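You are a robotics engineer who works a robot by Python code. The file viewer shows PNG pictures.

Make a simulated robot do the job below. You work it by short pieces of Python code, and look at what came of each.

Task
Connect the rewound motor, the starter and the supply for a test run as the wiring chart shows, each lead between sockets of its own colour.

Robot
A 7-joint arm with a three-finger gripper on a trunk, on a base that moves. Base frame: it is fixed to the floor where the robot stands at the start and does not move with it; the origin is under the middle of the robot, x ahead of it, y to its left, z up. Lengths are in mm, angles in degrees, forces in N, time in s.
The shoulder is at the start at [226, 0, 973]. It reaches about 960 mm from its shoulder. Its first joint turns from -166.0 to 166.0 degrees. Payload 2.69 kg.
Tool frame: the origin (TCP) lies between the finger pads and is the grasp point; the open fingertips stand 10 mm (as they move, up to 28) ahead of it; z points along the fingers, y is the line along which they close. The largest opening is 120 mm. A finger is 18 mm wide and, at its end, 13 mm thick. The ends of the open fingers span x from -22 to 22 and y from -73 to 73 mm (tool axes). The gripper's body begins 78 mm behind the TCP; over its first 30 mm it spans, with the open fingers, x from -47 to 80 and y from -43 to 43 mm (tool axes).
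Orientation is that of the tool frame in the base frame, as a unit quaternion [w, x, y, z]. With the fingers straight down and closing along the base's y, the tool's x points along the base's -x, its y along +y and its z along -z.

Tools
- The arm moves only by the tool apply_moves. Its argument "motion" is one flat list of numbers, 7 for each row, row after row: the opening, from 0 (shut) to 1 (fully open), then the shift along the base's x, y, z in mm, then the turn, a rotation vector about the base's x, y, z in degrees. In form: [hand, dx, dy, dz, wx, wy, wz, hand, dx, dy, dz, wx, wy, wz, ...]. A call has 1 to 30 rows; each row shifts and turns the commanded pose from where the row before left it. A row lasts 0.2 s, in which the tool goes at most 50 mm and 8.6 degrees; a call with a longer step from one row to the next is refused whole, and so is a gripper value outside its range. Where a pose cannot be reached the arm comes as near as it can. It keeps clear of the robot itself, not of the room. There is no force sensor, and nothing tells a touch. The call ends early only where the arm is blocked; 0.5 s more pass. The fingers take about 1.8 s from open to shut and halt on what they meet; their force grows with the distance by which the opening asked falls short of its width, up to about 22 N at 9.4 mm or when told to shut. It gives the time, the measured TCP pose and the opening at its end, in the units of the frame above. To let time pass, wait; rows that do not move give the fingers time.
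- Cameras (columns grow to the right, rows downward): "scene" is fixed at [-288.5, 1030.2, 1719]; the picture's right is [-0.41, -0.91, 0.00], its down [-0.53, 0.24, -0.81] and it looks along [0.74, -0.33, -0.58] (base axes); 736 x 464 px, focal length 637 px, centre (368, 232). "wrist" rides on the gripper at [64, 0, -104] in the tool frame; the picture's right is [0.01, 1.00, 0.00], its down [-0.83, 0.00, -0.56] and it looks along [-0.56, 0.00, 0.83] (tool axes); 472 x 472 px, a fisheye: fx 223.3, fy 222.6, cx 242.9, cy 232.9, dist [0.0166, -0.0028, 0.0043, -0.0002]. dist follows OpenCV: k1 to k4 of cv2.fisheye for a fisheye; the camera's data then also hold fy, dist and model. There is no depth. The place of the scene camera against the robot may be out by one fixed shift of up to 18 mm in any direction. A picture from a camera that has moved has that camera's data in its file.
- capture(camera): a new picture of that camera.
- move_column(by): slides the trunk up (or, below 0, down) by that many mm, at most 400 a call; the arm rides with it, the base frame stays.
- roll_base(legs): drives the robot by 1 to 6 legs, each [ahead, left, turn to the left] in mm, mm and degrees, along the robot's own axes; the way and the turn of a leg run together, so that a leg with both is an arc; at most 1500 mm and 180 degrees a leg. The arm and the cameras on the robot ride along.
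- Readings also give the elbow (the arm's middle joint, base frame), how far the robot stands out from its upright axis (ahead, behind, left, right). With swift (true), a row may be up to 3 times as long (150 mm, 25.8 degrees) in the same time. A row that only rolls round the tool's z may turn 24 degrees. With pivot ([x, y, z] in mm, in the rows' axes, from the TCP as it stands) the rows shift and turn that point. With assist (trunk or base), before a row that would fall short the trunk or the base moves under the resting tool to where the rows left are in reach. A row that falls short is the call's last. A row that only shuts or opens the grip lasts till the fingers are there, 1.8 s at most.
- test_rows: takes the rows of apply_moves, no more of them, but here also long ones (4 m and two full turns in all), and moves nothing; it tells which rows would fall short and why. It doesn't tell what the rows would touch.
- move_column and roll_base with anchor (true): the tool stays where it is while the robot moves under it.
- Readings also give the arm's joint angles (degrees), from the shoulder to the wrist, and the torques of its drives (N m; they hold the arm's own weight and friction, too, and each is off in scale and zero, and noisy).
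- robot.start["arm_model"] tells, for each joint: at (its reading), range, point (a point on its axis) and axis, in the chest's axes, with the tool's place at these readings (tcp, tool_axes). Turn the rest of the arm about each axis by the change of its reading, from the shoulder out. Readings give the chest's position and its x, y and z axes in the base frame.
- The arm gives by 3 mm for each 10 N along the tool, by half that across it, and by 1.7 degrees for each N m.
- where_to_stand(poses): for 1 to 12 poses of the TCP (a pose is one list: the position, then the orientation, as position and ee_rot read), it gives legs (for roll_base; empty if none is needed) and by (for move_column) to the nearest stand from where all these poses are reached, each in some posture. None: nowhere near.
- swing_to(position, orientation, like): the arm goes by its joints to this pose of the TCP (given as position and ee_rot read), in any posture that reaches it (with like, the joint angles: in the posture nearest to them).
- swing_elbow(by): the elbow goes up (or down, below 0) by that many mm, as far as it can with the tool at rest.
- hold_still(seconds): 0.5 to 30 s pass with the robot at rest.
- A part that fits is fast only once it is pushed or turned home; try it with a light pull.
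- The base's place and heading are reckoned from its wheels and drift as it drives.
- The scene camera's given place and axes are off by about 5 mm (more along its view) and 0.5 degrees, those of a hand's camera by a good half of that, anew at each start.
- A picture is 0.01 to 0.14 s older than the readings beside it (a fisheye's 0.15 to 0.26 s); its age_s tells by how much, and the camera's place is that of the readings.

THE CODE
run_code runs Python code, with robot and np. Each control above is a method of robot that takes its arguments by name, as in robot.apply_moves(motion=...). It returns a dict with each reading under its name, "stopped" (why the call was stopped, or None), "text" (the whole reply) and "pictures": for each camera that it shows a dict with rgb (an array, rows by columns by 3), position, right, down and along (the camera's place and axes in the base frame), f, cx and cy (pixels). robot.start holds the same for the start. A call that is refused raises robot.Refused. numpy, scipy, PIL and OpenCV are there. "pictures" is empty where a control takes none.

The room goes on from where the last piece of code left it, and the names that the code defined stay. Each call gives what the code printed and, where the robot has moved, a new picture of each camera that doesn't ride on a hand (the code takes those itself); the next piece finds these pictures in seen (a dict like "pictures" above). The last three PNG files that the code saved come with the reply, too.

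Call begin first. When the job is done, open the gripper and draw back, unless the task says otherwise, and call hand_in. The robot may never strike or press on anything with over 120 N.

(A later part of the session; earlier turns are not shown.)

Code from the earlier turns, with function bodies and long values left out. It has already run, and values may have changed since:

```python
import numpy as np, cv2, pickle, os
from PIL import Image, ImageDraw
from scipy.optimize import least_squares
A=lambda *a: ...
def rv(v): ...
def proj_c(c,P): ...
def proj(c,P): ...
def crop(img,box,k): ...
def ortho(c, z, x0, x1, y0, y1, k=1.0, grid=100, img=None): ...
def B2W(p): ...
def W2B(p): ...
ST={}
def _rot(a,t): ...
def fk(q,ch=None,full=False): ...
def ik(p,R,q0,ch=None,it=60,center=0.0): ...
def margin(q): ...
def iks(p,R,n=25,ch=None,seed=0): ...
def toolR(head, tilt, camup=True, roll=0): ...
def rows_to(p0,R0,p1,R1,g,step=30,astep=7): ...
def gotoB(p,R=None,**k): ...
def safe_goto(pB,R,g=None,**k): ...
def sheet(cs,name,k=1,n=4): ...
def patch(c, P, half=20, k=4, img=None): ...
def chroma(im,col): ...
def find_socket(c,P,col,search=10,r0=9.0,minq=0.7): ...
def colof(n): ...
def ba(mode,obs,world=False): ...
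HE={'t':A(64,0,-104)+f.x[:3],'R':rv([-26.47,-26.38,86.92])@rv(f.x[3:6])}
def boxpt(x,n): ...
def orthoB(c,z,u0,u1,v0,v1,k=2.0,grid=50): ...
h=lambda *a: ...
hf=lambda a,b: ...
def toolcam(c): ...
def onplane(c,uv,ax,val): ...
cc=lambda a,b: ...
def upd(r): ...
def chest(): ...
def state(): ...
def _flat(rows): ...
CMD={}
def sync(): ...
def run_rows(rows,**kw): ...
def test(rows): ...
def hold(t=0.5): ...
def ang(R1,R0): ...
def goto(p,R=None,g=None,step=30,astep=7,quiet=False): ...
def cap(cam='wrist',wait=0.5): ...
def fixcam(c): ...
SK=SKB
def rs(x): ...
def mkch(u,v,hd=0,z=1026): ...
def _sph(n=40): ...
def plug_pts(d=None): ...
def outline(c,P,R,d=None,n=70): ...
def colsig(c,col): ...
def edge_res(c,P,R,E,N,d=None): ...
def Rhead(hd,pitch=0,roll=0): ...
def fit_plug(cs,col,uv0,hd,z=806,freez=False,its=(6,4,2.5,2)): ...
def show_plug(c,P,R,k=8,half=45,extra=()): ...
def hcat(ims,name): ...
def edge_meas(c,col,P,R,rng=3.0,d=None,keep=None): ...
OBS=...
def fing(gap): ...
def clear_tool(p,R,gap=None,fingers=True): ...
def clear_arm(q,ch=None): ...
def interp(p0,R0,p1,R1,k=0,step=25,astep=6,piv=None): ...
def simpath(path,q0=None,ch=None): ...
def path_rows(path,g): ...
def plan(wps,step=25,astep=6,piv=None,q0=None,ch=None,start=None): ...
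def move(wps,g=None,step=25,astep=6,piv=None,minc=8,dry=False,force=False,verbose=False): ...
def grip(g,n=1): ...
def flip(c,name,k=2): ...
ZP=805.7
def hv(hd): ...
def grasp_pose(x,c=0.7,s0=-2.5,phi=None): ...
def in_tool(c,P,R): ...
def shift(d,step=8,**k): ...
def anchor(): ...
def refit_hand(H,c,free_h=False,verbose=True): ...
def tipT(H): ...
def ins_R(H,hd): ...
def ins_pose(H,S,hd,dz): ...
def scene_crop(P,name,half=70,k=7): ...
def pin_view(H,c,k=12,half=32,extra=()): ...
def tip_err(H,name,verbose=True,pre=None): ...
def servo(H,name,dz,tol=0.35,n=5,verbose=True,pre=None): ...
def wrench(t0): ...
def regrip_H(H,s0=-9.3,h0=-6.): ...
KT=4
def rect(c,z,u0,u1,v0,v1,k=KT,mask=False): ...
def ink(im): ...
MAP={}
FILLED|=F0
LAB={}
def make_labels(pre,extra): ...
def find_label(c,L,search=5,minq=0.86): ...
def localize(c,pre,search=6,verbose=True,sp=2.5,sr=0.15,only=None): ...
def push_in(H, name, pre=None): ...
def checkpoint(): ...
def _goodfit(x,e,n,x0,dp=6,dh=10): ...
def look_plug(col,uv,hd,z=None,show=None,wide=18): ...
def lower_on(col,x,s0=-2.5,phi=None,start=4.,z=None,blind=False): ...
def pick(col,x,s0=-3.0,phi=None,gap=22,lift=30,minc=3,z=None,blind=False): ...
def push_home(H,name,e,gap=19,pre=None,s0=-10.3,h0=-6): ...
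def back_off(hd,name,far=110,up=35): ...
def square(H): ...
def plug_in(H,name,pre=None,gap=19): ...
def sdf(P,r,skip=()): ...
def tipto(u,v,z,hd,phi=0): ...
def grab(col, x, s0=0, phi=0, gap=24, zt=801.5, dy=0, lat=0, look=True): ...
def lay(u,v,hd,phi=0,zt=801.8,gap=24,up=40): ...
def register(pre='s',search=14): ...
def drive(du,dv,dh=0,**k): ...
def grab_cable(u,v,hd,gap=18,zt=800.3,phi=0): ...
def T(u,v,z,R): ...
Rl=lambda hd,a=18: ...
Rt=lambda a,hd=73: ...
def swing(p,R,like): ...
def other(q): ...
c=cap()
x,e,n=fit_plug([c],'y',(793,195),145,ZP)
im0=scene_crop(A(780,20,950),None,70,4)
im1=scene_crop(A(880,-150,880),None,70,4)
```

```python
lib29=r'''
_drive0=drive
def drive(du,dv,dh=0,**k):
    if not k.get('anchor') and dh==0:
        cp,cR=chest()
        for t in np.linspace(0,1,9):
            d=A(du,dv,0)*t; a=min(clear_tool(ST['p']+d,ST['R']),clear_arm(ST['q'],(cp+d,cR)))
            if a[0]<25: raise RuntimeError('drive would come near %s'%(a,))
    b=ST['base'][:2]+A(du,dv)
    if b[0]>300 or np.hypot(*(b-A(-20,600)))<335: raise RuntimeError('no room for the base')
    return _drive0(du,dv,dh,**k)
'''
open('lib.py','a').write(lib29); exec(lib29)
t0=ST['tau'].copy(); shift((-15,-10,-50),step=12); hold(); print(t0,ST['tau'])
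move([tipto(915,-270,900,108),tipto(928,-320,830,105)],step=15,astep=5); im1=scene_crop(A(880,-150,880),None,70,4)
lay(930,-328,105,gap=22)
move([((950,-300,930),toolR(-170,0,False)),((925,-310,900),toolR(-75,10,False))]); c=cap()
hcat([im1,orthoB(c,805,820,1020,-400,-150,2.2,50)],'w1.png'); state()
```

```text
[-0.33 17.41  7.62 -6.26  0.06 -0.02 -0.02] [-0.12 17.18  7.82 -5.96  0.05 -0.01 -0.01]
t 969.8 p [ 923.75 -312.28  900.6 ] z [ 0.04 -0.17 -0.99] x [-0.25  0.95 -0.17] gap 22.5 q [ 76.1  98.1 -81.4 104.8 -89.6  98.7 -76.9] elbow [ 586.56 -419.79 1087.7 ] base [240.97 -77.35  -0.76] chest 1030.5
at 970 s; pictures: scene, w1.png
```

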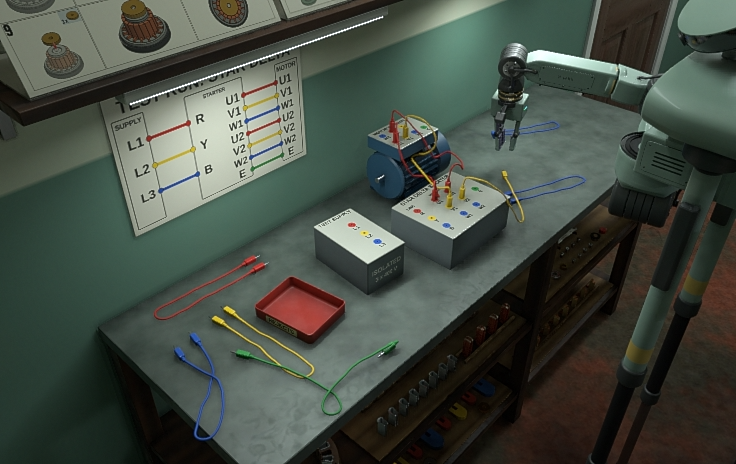

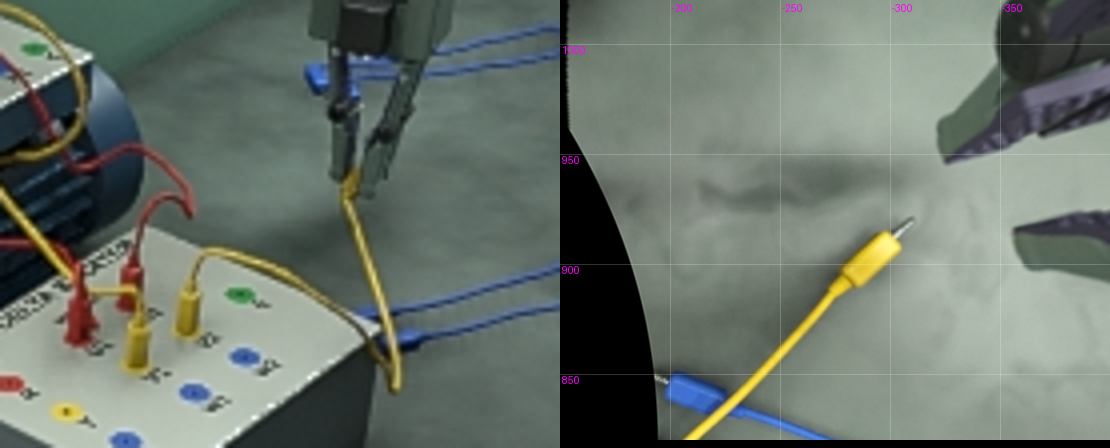

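```python
move([((830,-150,1030),toolR(-50,0,False)),((820,-40,1045),toolR(-45,0,False))],g=70/120); register(search=16); grip(22/120)
x=A(903,-292,ZP,-47); move([((850,-220,1020),None),grasp_pose(x,60)]); x,e,c=look_plug('y',x[:2],x[3])
H=square(pick('y',x)); pi,Ri=ins_pose(H,SK['mV2'],88,35)
move([((880,-260,980),toolR(-70,15,False)),((980,-240,1070),Ri),(pi+A(0,-110,25),Ri),(pi,Ri)],step=20,astep=5)
e,cl=tip_err(H,'mV2'); hcat([crop(cl['rgb'][::-1,::-1].copy(),(60,100,420,400),1.8),scene_crop(A(960,-30,950),None,85,4)],'w1.png'); state(); os.remove('pick.png')
```

```text
loc sW2 sW1 sR sw2 sw1 sb sv2 sv1 su2 su1 sr t0 t1 t2 t3 line d [-1.86  8.62 -0.74 -0.04  0.03  0.3 ] sd [0.33 0.36 0.38] chi 0.34
  plug [ 901.5  -281.97  805.7   -47.05] 0.22 [55]
  plug [ 901.69 -281.    805.7   -47.32] 0.28 [55]
  touch [(0.7, 2.2), (-0.12, 6.4)] clear 0 tip z 799.0 plug in tool [-1.69 -0.45 29.55] yaw -0.1
refit ds,dy,dyaw [ 0.81 -0.13 -0.16] rms 0.65 55 P [-2.47 -0.13 29.8 ] axis [-0.95 -0.    0.3 ]
  loc mv1 mw1 d [-1.03 -0.03  0.07 -0.    0.01 -0.02] sd [0.55 0.91 1.17] chi 0.14
  tip-socket [-1.28  0.47 33.11] tau [-0.18 28.03  8.01  3.32  2.13 -0.57 -0.01]
t 999.0 p [1081.26  -76.43 1046.  ] z [ 0.03  0.95 -0.3 ] x [0.01 0.3  0.95] gap 11.9 q [ 48.5  84.  -64.6  62.3 -38.2  85.6 -68.3] elbow [ 727.72 -321.67 1010.  ] base [239.3  -71.74  -0.46] chest 1032.1
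at 999 s; pictures: scene, w1.png
```

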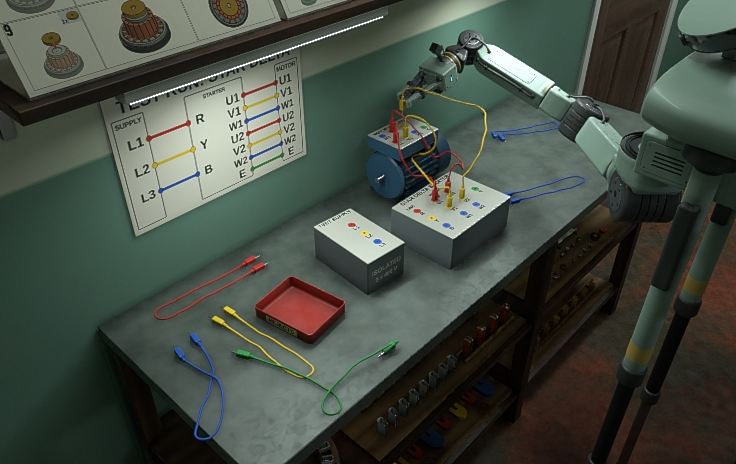

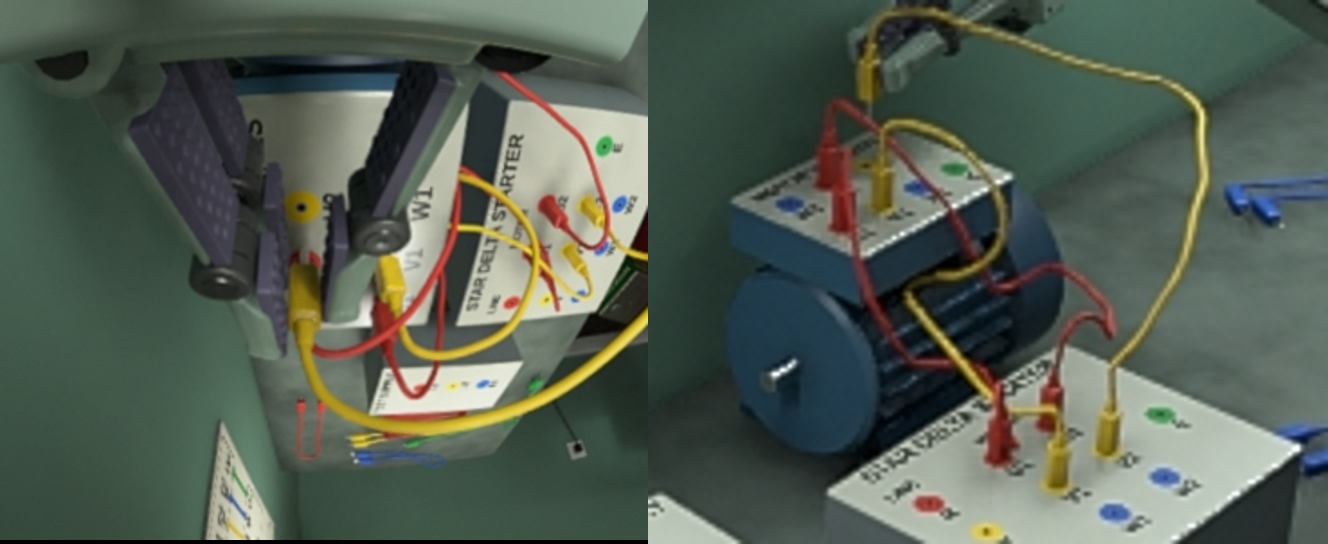

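```python
lib30=r'''
def add_small(pre,title):
    M=MAP[pre]; u0,u1,v0,v1=M['bx']; L=[]
    for n in SK:
        if n[0]!=pre: continue
        L.append(('o'+n,SK[n][0],SK[n][1],4,4))
        if len(n)>2: L+=[(n+'a',SK[n][0]-15.8,SK[n][1]+4,6.5,6.5),(n+'b',SK[n][0]-15.8,SK[n][1]-6,6.5,5)]
    for n,u,v,hu,hw in L+title:
        i=int(round((u1-u)*KT)); j=int(round((v1-v)*KT)); a=int(hu*KT); b=int(hw*KT); Tm=M['T'][max(i-a,0):i+a+1,j-b:j+b+1].copy()
        if Tm.shape==(2*a+1,2*b+1): LAB[pre].append(dict(n=n,P=A(u1-i/KT,v1-j/KT,M['z']),T=Tm,a=a,b=b,small=True))
def localize(c,pre,search=5,verbose=True,sp=2.5,sr=0.15,only=None):
    o=[]; vis=lambda uv: np.hypot(uv[0]-243,uv[1]-233)<225 and uv[1]<335 and uv[1]>8
    for n,P in SK.items():
        if n[0] not in pre or n in FILLED or (only and n not in only) or not vis(proj(c,P)): continue
        f=find_socket(c,P,colof(n),search=search,r0=9.0,minq=0.6)
        if f and f['rms']<0.22 and abs(f['r']-9.0)<0.45: o.append((n,P,f['uv'],0.06+max(f['rms'],0.06)))
    for k in pre:
        for L in LAB.get(k,[]):
            sm=L.get('small')
            if not vis(proj(c,L['P'])) or (sm and search>6): continue
            if L['n'][0]=='o':
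                tp=proj(c,c['tp']+c['tR']@A(-29,0,38.7))
                if L['n'][1:] in FILLED or L['n'][1:] in [x[0] for x in o] or np.linalg.norm(proj(c,L['P'])-tp)<7: continue
            elif sm and L['n'][:-1].lower() in [x[0] for x in o]: continue
            f=find_label(c,L,3 if sm else search,0.9 if sm else 0.86)
            if f: o.append((L['n'].lower(),L['P'],f[0],(0.2 if sm else 0.13)+(1-f[1])*1.5))
    def pose(x): return c['tp']+x[:3],rv(x[3:])@c['tR']
    def res(x):
        p,R=pose(x); t=p+R@HE['t']; Rc=R@HE['R']
        return np.concatenate([(proj_c(c,(P-t)@Rc)-uv)/w for n,P,uv,w in o]+[x[:3]/A(sp,sp,1.2),x[3:]/A(sr,sr,max(0.4,sp/8))])
    f=least_squares(res,np.zeros(6),loss='soft_l1',f_scale=2)
    r=np.abs(f.fun[:-6]).reshape(-1,2).max(1) if o else A([0])
    if r.max()>4 and len(o)>2:
        o=[x for x,e in zip(o,r) if e<max(4,0.6*r.max())]; f=least_squares(res,f.x,loss='soft_l1',f_scale=2)
    p,R=pose(f.x); cov=np.linalg.inv(f.jac.T@f.jac)
    if verbose: print('  loc',' '.join(x[0] for x in o),'d',f.x,'sd',np.sqrt(np.diag(cov))[:3],'chi',round(float(np.sqrt(np.mean(f.fun**2))),2))
    d=dict(c); d['tp']=p; d['tR']=R; d['n']=len(o); d['sd']=np.sqrt(np.diag(cov))[:3]; d['dx']=f.x; return fixcam(d)
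'''
open('lib.py','a').write(lib30); exec(lib30)
add_small('m',[('q%d'%i,1101+(25-v)*0.012,v,7,6) for i,v in enumerate(np.arange(28,-92,-9.5))]); add_small('s',[])
for z in (33,20,10,4):
    e,cl=tip_err(H,'mV2',False); shift(A(0,0,z)-e); print(z); e,cl=tip_err(H,'mV2')
pin_view(H,cl,5,70,[SK['mV2']]).save('w1.png')
```

```text
33
  loc mV2 mv1 mw1 d [-1.43  2.21 -1.2  -0.   -0.03  0.08] sd [0.28 0.44 0.58] chi 0.47
  tip-socket [ 0.61  0.18 32.91] tau [-0.03 27.4   7.94  3.74  2.12 -0.58 -0.04]
20
  loc mv1 mw1 omv2 d [-0.31  0.19 -1.44 -0.03 -0.02 -0.06] sd [0.27 0.43 0.54] chi 0.4
  tip-socket [ 0.48 -0.32 21.22] tau [-0.13 27.88  7.99  3.73  2.14 -0.56 -0.03]
10
  loc mv1 mw1 me omv2 d [-2.19  0.33 -1.58  0.    0.03  0.06] sd [0.2  0.26 0.37] chi 0.49
  tip-socket [ 0.33 -0.04  8.37] tau [-0.24 27.96  7.87  3.58  2.18 -0.55 -0.04]
4
  loc mv1 mw1 me d [-0.79  1.19 -1.07 -0.03 -0.01  0.16] sd [0.27 0.32 0.56] chi 0.36
  tip-socket [0.35 0.05 3.75] tau [-0.36 27.64  7.9   3.88  2.15 -0.53 -0.05]
at 1006 s; pictures: scene, w1.png
```

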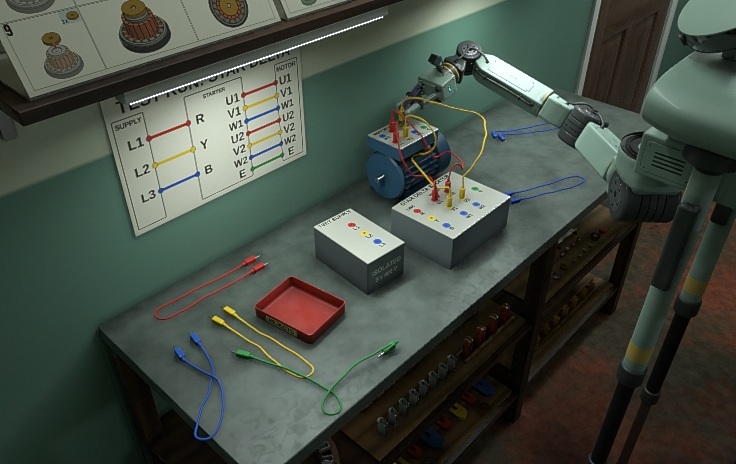

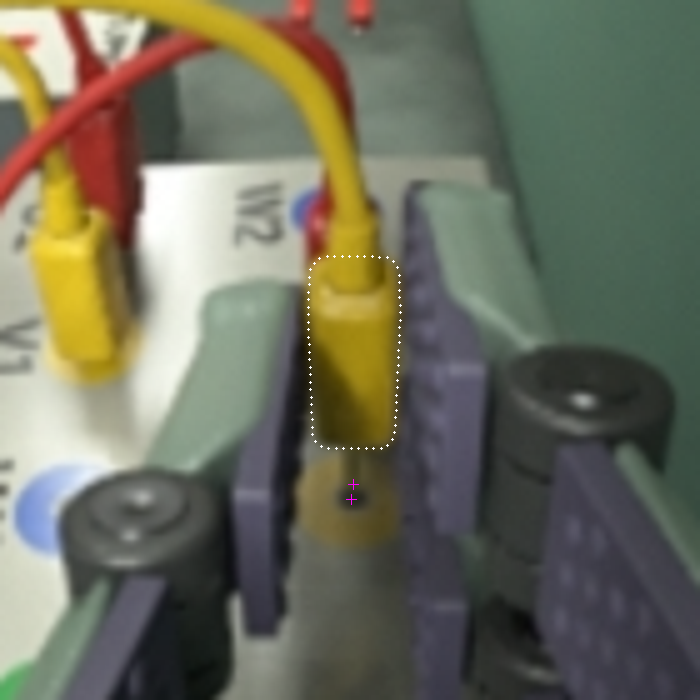

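```python
e,cl=push_in(H,'mV2'); H2=push_home(H,'mV2',e); back_off(88,'mV2',140,45)
c=cap(); hcat([crop(c['rgb'][::-1,::-1].copy(),(100,120,440,400),1.8),scene_crop(A(960,-30,970),None,80,4)],'w1.png')
```

```text
in: room 9.4 last [-12.36   0.23  -0.06  -8.65   9.75   5.  ] entry [-2.36 -0.05  0.22 -2.48  1.55  3.  ]
  home: gap 11.9 from -8.8 travel,F [[-0.0, 3.1], [0.1, 7.2], [-2.2, 8.7], [-4.1, 8.9], [-4.8, 11.8], [-4.7, 15.8], [-4.5, 20.0]] => depth 13.3 finger over panel 3.5 pull -3.5 moved 0.01
at 1036 s; pictures: scene, home.png, w1.png
```

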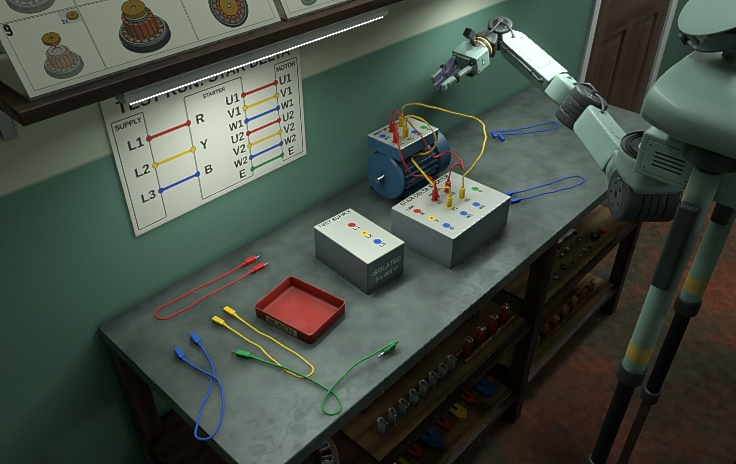

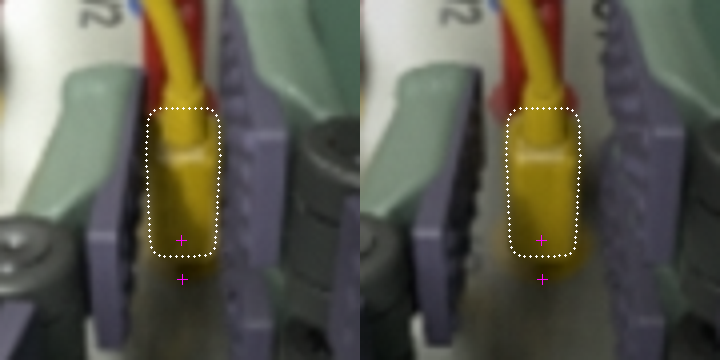

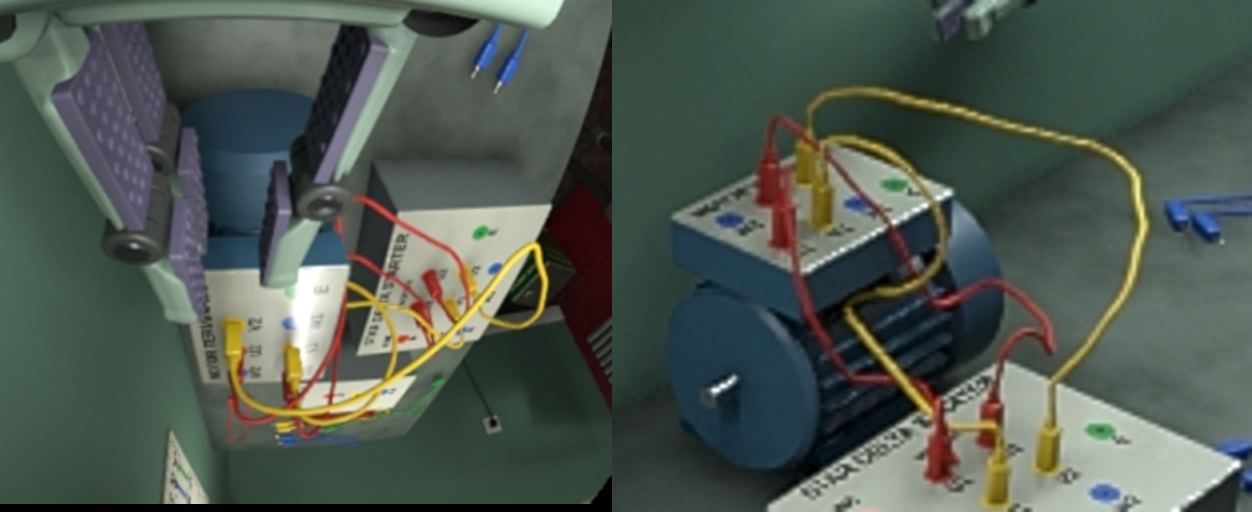

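```python
x=A(808,-191,ZP,69.6)
move([((980,-280,1050),toolR(88,40)),((830,-260,960),toolR(150,0,False)),grasp_pose(x,60)],g=22/120)
x,e,c=look_plug('b',x[:2],x[3],wide=10)
H=square(pick('b',x)); pi,Ri=ins_pose(H,SK['sW1'],74,25)
move([((780,-260,980),toolR(120,10,False)),((760,-200,1010),toolR(-110,0,False)),(pi-hv(74)*90+A(0,0,25),Ri),(pi,Ri)],step=20,astep=5)
e,cl=tip_err(H,'sW1'); hcat([crop(cl['rgb'][::-1,::-1].copy(),(60,100,420,400),1.8),scene_crop(A(860,-60,930),None,85,4)],'w1.png'); state()
```

```text
plug [ 809.82 -192.58  805.7    68.76] 0.19 [55]
  plug [ 808.09 -193.38  805.7    69.36] 0.21 [55]
  touch [(0.29, 4.3)] clear 0.43 tip z 800.2 plug in tool [-3.36 -1.24 30.59] yaw 0.0
refit ds,dy,dyaw [ 0.09 -0.13 -0.15] rms 0.88 54 P [-3.44 -0.13 30.62] axis [-0.95 -0.    0.31]
  loc sw2 sb su2 su1 sr t0 t2 t4 t6 osw2 osw1 d [-1.99  0.54 -1.81  0.08 -0.11  0.14] sd [0.14 0.16 0.28] chi 0.52
  tip-socket [-0.25 -1.8  20.72] tau [-0.4  10.89  6.08  3.05  1.02 -1.28 -0.06]
t 1070.3 p [794.21  21.36 950.9 ] z [ 0.26  0.92 -0.3 ] x [0.08 0.29 0.95] gap 12.5 q [ 93.4  56.  -79.1 144.  -69.   58.6 -30.6] elbow [ 483.01 -376.86  835.7 ] base [239.3  -71.74  -0.46] chest 1029.1
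at 1071 s; pictures: scene, pick.png, w1.png
```

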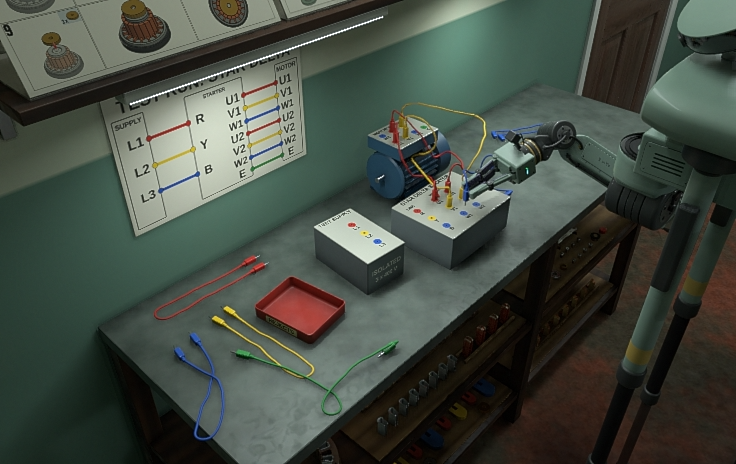

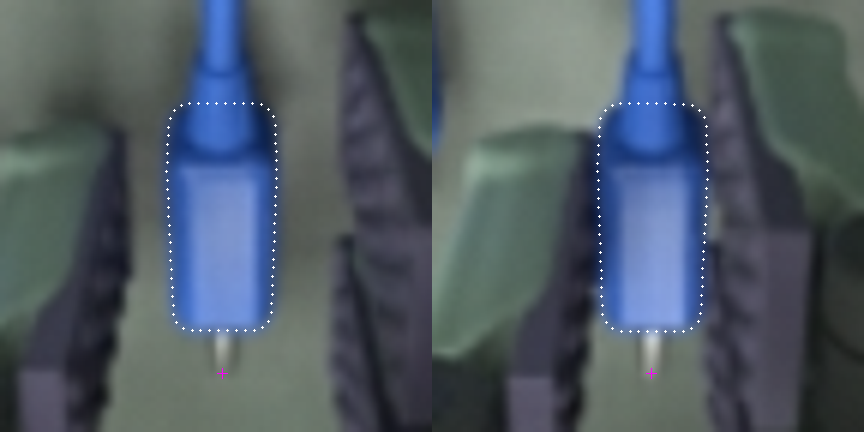

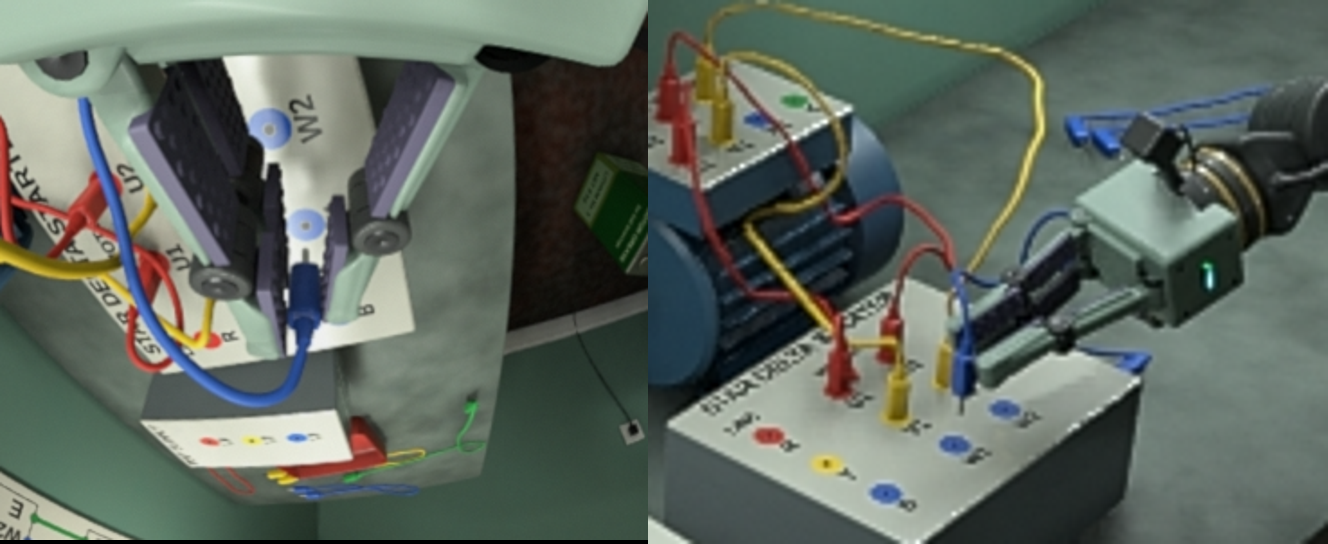

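```python
plug_in(H,'sW1'); o=OBS.pop('plug_sW1')
move([(CMD['p']-hv(74)*35+A(0,0,8),None),((760,-130,975),toolR(92,65))],minc=-2,step=15); OBS['plug_sW1']=o
hcat([Image.open('home.png').copy(),scene_crop(A(860,-60,920),None,80,2.8)],'home.png')
move([((790,-280,1000),toolR(90,15)),((860,-290,960),toolR(-30,0,False))],g=80/120); hold()
c=cap(); orthoB(c,805,700,1020,-450,-70,2.0,50).save('w1.png')
```

```text
over sW1 [0.16 0.76 3.21] marks 7 sd [0.16 0.18 0.24]
  in: room 10.6 last [-12.42   0.2    0.04 -10.4    7.88   4.  ] entry [-2.42  0.42  0.14 -2.9   1.97  8.  ]
  home: gap 12.1 from -10.5 travel,F [[-0.0, 5.5], [-1.2, 7.4], [-2.7, 9.6], [-2.7, 13.3], [-2.8, 18.8]] => depth 13.3 finger over panel 3.7 pull -0.6 moved 0.13
at 1115 s; pictures: scene, home.png, w1.png
```

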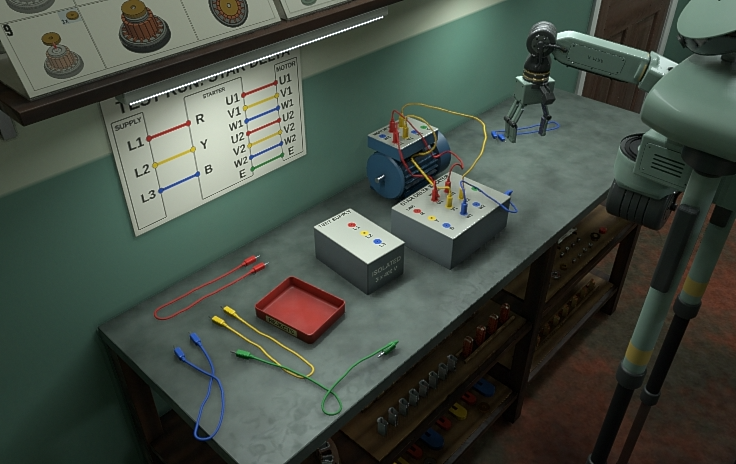

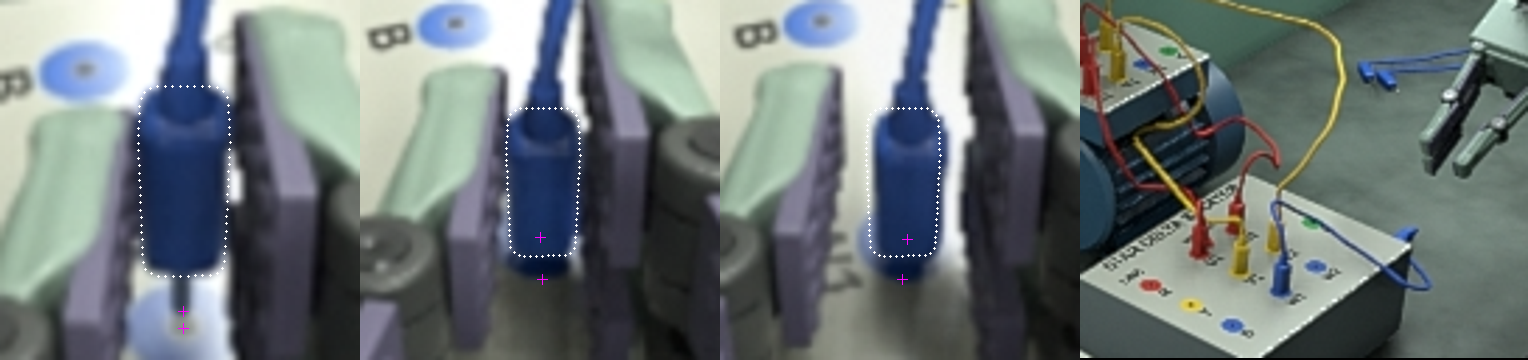

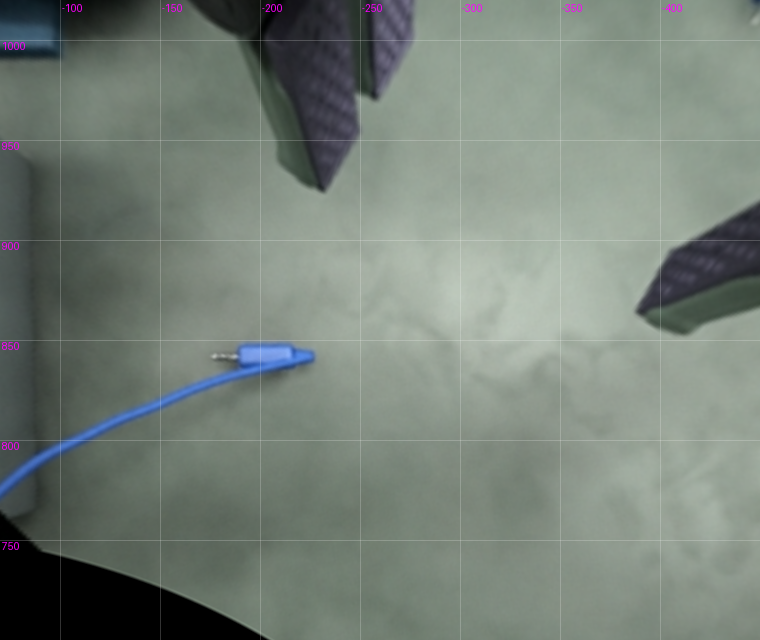

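```python
x,e,n=fit_plug([c],'b',(842,-203),90,ZP); print(x,e,n); grip(24/120)
move([tipto(842,-215,880,-90)])
grab('b',x,s0=-7,dy=-180,gap=24,look=False)
move([tipto(850,-230,870,-130),tipto(875,-270,850,-200),tipto(885,-300,825,-250)],step=15,astep=5); lay(886,-302,-250,gap=22)
move([((890,-300,900),toolR(-170,0,False)),((885,-300,890),toolR(-70,12,False))]); c=cap()
hcat([Image.open('pick.png').copy(),orthoB(c,805,780,980,-400,-150,2.2,50)],'pick.png')
```

```text
[ 841.65 -203.93  805.7    92.26] 0.6503860154769956 [52]
  grabbed, gap 12.1
at 1146 s; pictures: scene, pick.png
```

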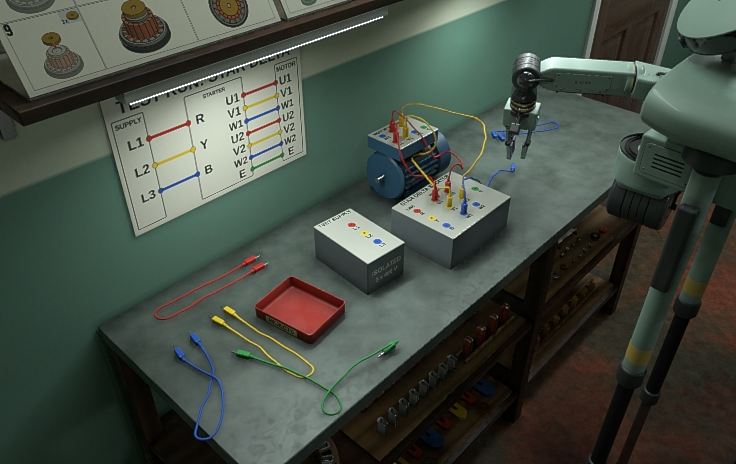

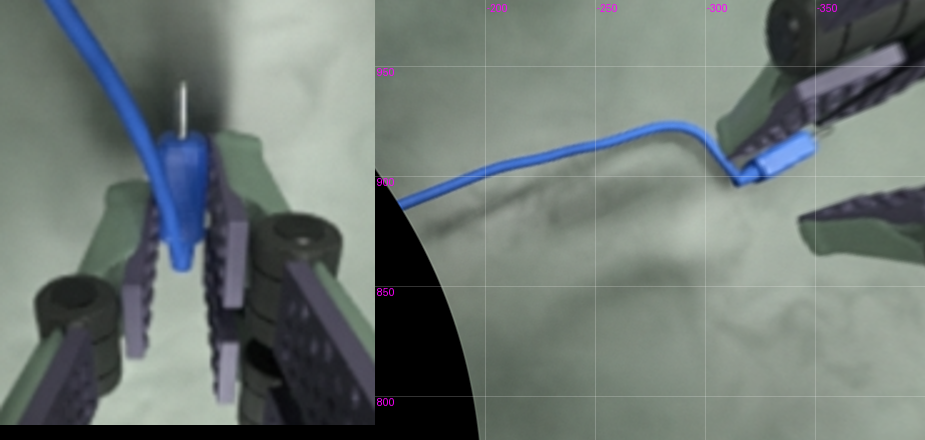

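```python
x=A(909,-336,ZP,-65); move([grasp_pose(x,45)]); x,e,c=look_plug('b',x[:2],x[3],wide=10)
H=square(pick('b',x,s0=-2.5,gap=20)); pi,Ri=ins_pose(H,SK['mW1'],84,22)
move([((900,-300,960),toolR(-75,15,False)),((1000,-260,1050),Ri),(pi+A(0,-130,10),Ri),(pi+A(0,-45,0),Ri)],step=20,astep=5)
e,cl=tip_err(H,'mW1'); hcat([crop(cl['rgb'][::-1,::-1].copy(),(60,100,420,400),1.8),scene_crop(A(960,-30,970),None,85,4)],'w1.png'); state()
```

```text
plug [ 908.32 -331.78  805.7   -60.41] 0.23 [55]
  plug [ 906.06 -332.14  805.7   -60.92] 0.33 [55]
Traceback (most recent call last):
  File "code104", line 3, in <module>
    H=square(pick('b',x,s0=-2.5,gap=20)); pi,Ri=ins_pose(H,SK['mW1'],84,22)
             ~~~~^^^^^^^^^^^^^^^^^^^^^^
RuntimeError: bad fit [ 917.72 -346.14  805.7   -79.55] 0.6772279730748348 [49]
at 1154 s; pictures: scene, pick.png
```

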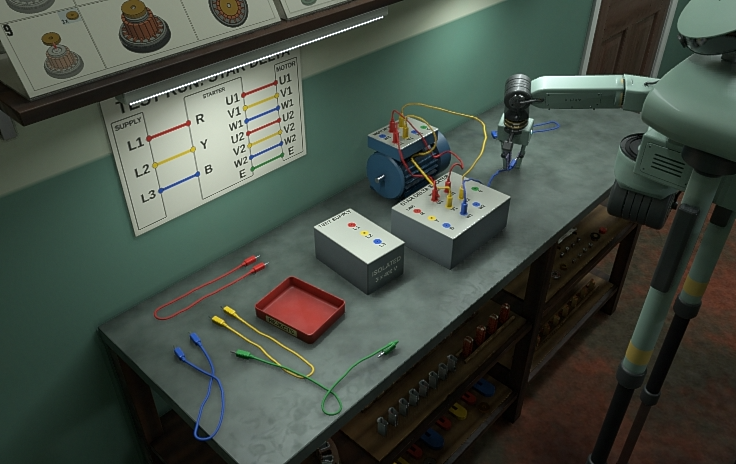

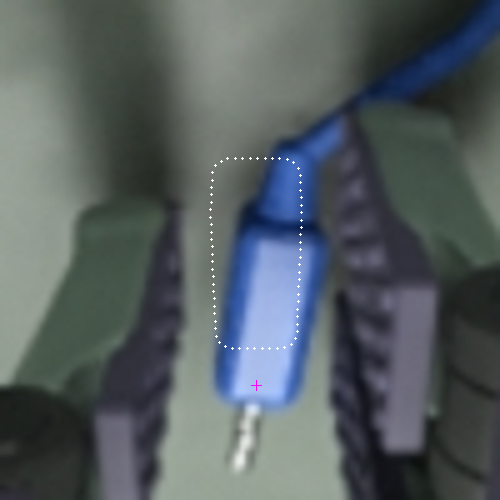

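```python
shift((0,0,25)); hold(1); x,e,c=look_plug('b',(914,-343),-70,wide=14); hold(2); x,e,c=look_plug('b',x[:2],x[3],wide=6); flip(c,'w1.png',1.5)
```

```text
plug [ 913.6  -331.8   805.7   -82.41] 0.24 [55]
  plug [ 913.57 -331.74  805.7   -82.42] 0.26 [55]
at 1159 s; pictures: scene, pick.png, w1.png
```

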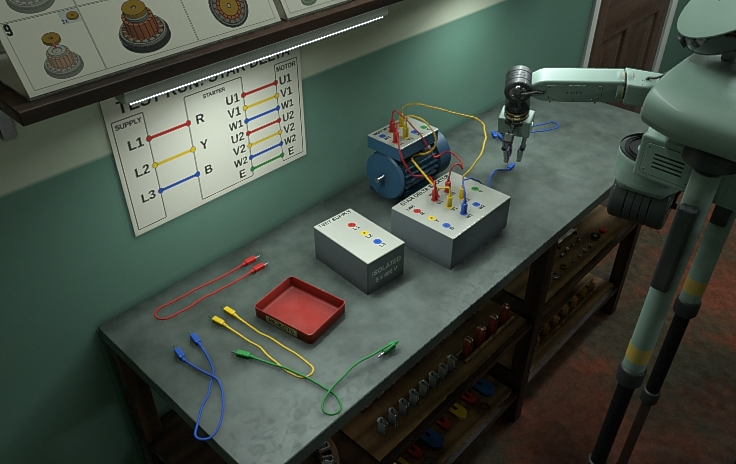

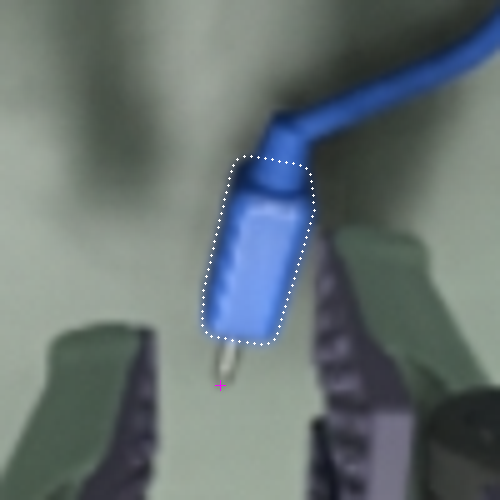

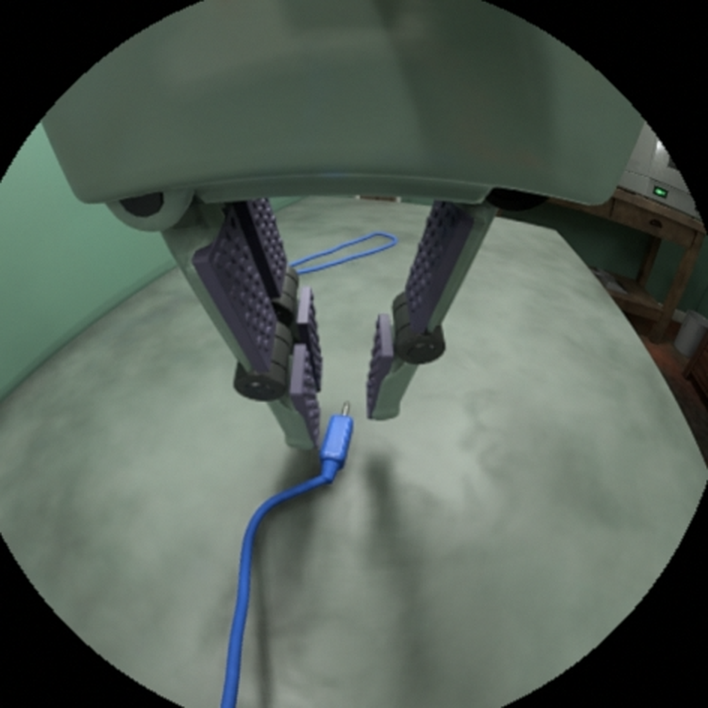

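```python
move([tipto(913,-345,880,-170),tipto(913,-342,850,x[3]-180)])
grab('b',x,s0=7,dy=-180,gap=22,look=False); os.remove('pick.png')
lay(915,-345,x[3]-180-50,gap=22)
move([((915,-335,900),toolR(-220,0,False)),grasp_pose(A(918,-338,ZP,-132),50)]); x,e,c=look_plug('b',(918,-338),-132,wide=18); flip(c,'w1.png',1.2)
```

```text
grabbed, gap 11.9
  plug [ 921.81 -326.07  805.7  -116.88] 0.15 [55]
at 1188 s; pictures: scene, pick.png, w1.png
```

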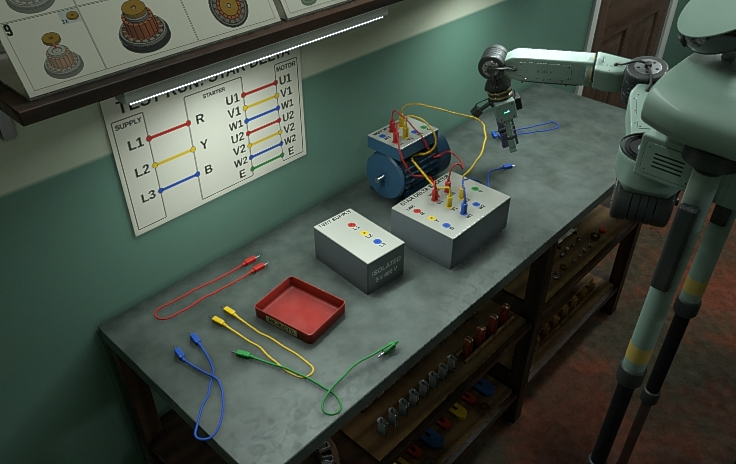

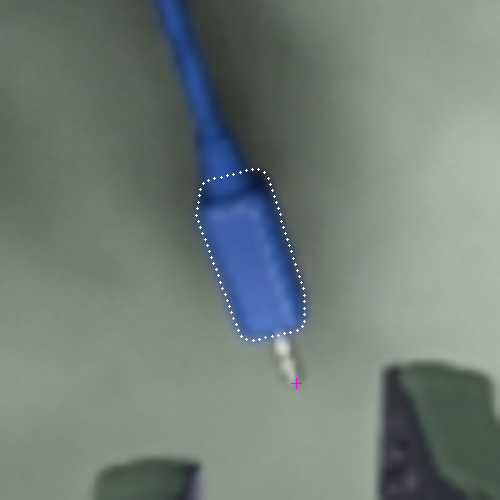

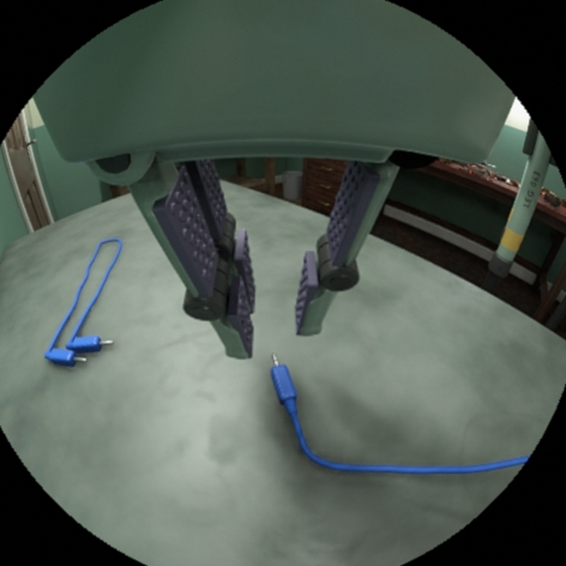

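```python
H=square(pick('b',x)); pi,Ri=ins_pose(H,SK['mW1'],84,22)
move([((900,-300,960),toolR(-100,15,False)),((1000,-260,1050),Ri),(pi+A(0,-130,10),Ri),(pi+A(0,-45,0),Ri)],step=20,astep=5)
e,cl=tip_err(H,'mW1'); hcat([crop(cl['rgb'][::-1,::-1].copy(),(60,100,420,400),1.8),scene_crop(A(960,-30,970),None,85,4)],'w1.png'); state()
```

```text
plug [ 921.78 -327.51  805.7  -117.09] 0.25 [55]
  touch [(0.21, 4.7)] clear 0.13 tip z 800.5 plug in tool [-3.04  0.17 30.21] yaw 0.3
refit ds,dy,dyaw [ 0.83 -0.29 -0.6 ] rms 0.75 54 P [-3.83 -0.29 30.47] axis [-0.95 -0.01  0.31]
  loc ome d [-0.86 -0.68 -0.12 -0.    0.    0.01] sd [0.37 0.85 1.14] chi 0.16
  tip-socket [ -0.41 -44.5   27.1 ] tau [-0.01 25.65  8.2   3.25  2.05 -0.69 -0.07]
t 1207.8 p [1035.95 -121.2  1041.9 ] z [ 0.1   0.95 -0.31] x [0.03 0.31 0.95] gap 12.2 q [ 59.1  79.6 -62.2  74.9 -41.2  83.8 -63.2] elbow [ 676.52 -363.93  980.9 ] base [239.3  -71.74  -0.46] chest 1031.5
at 1208 s; pictures: scene, pick.png, w1.png
```

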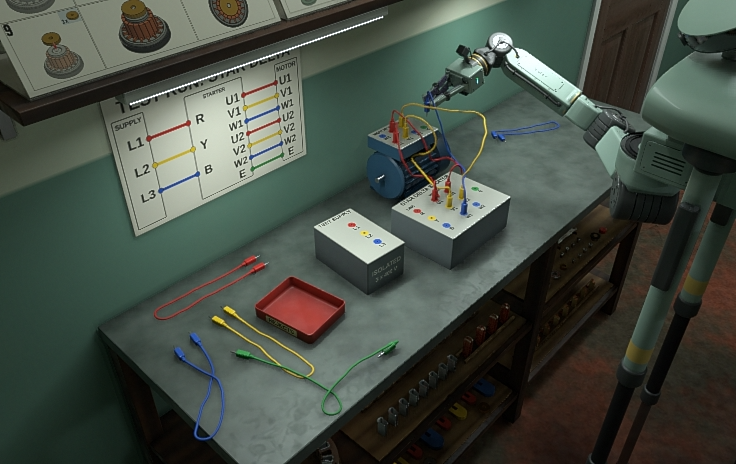

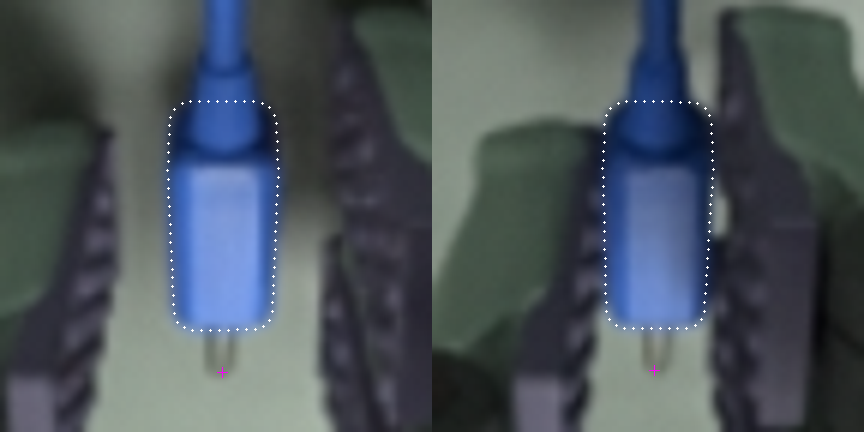

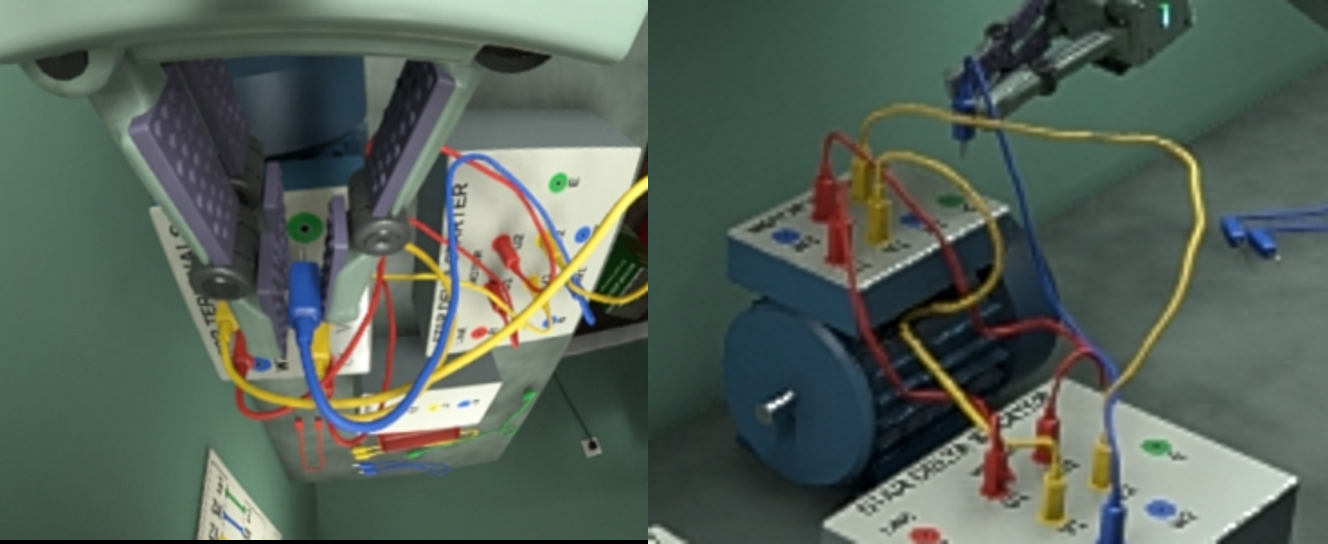

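```python
shift(A(0,-20,15)-e,step=8); e,cl=tip_err(H,'mW1'); shift(A(0,0,13)-e,step=6); e,cl=tip_err(H,'mW1'); im=pin_view(H,cl,4,70,[SK['mW1']])
shift(A(0,0,4)-e,step=5); e,cl=tip_err(H,'mW1'); hcat([im,pin_view(H,cl,4,70,[SK['mW1']])],'w1.png')
```

```text
loc mE t4 d [-2.54  0.25 -1.35 -0.01  0.02  0.26] sd [0.21 0.45 0.69] chi 0.56
  tip-socket [  0.97 -18.96  13.78] tau [-0.17 25.29  8.45  3.65  2.05 -0.71 -0.04]
  loc mE me t3 t4 omw2 omw1 q7 q8 q9 d [-1.31  0.66 -1.67  0.01 -0.07  0.13] sd [0.14 0.18 0.35] chi 0.64
  tip-socket [-0.51  1.19 11.86] tau [-0.24 24.41  8.52  3.45  1.97 -0.74 -0.01]
  loc t3 t4 omw2 ome q7 q8 q9 q10 q11 d [-0.59  0.62 -0.97  0.03 -0.03  0.26] sd [0.19 0.28 0.4 ] chi 0.42
  tip-socket [-0.38 -0.69  4.97] tau [-0.29 24.93  8.35  3.6   1.97 -0.73 -0.04]
at 1212 s; pictures: scene, w1.png
```

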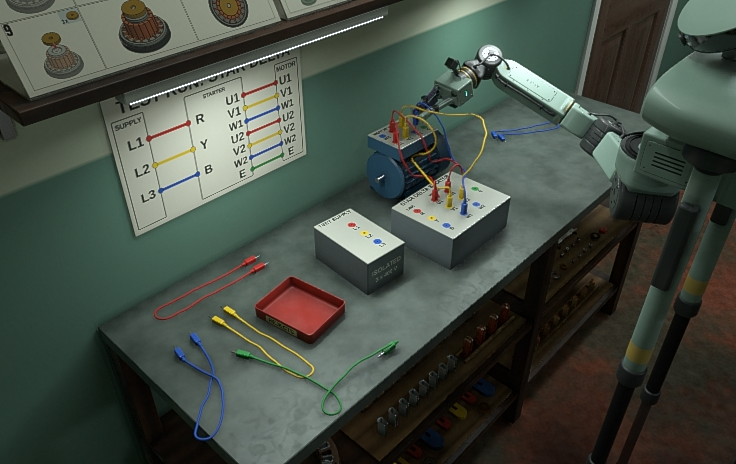

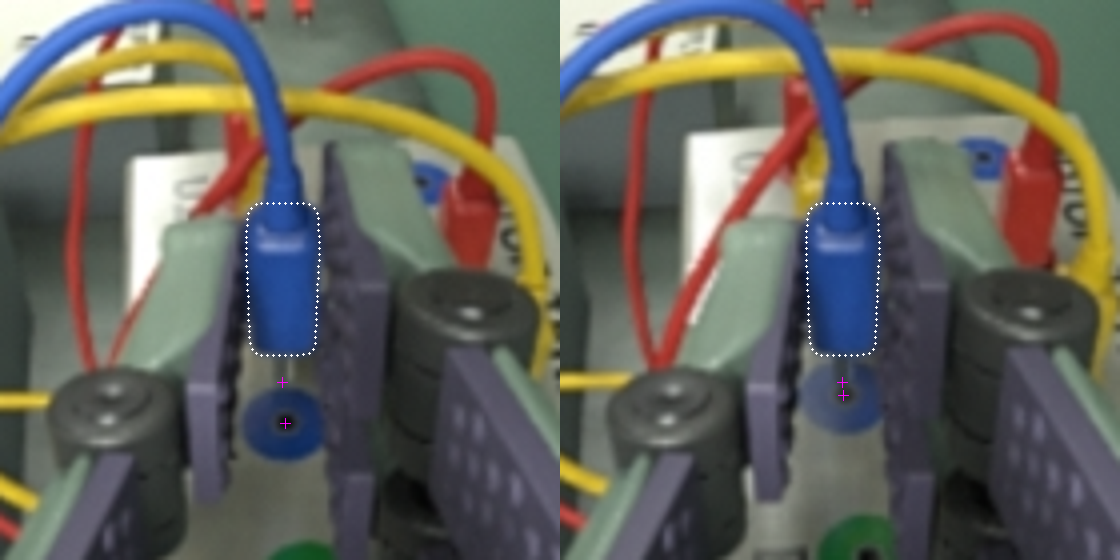

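```python
e,cl=push_in(H,'mW1'); H2=push_home(H,'mW1',e); back_off(84,'mW1',150,40)
c=cap(); hcat([Image.open('home.png').copy(),crop(c['rgb'][::-1,::-1].copy(),(140,150,440,400),1.6),scene_crop(A(960,-30,970),None,80,3.2)],'home.png')
```

```text
in: room 10.9 last [-15.63   0.37   0.57 -10.16  12.18  12.  ] entry [-3.63  0.32  0.54 -2.39  1.45 11.  ]
  home: gap 12.0 from -10.2 travel,F [[0.1, 4.5], [0.0, 9.0], [-2.7, 8.4], [-4.1, 9.9], [-4.1, 13.1], [-4.3, 17.3], [-4.2, 21.4]] => depth 14.3 finger over panel 2.1 pull -3.4 moved 0.06
at 1248 s; pictures: scene, home.png
```

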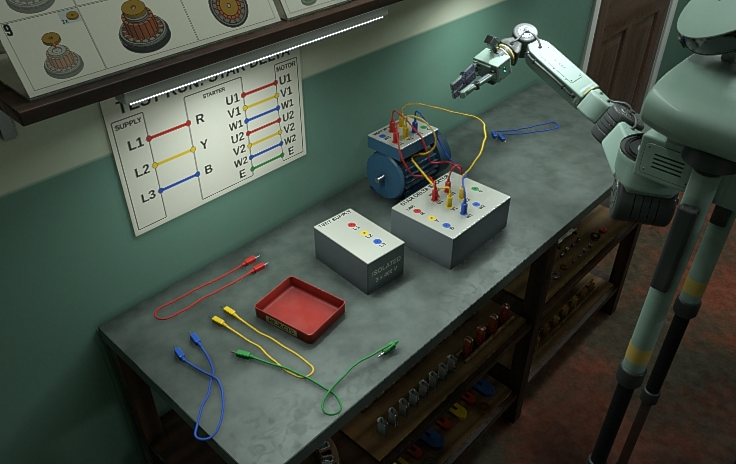

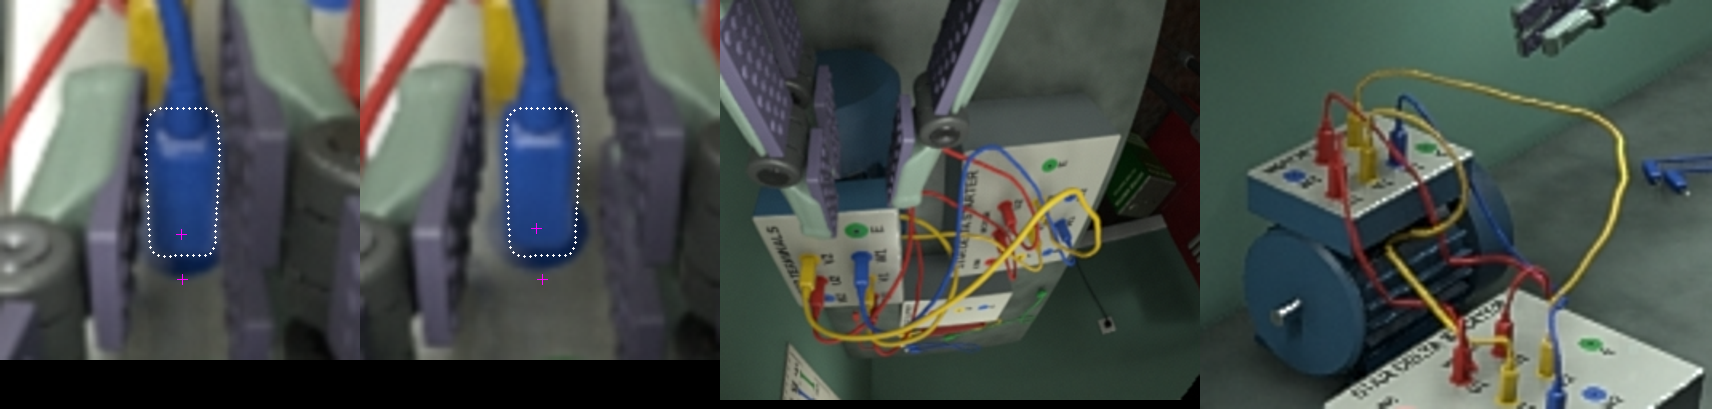

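```python
move([((1000,-350,1020),toolR(88,40)),((1030,-490,900),toolR(-90,0,False))],g=90/120); hold()
c=cap(); orthoB(c,804,930,1120,-620,-400,3.5,10).save('w1.png'); grip(16/120); state()
```

```text
t 1253.2 p [1032.63 -489.42  903.6 ] z [ 0.01 -0.   -1.  ] x [ 0.  1. -0.] gap 15.6 q [  53.6   99.1  -88.8   34.1  -85.9   97.9 -109.2] elbow [ 707.39 -339.85 1085.2 ] base [239.3  -71.74  -0.46] chest 1028.7
at 1253 s; pictures: scene, w1.png
```

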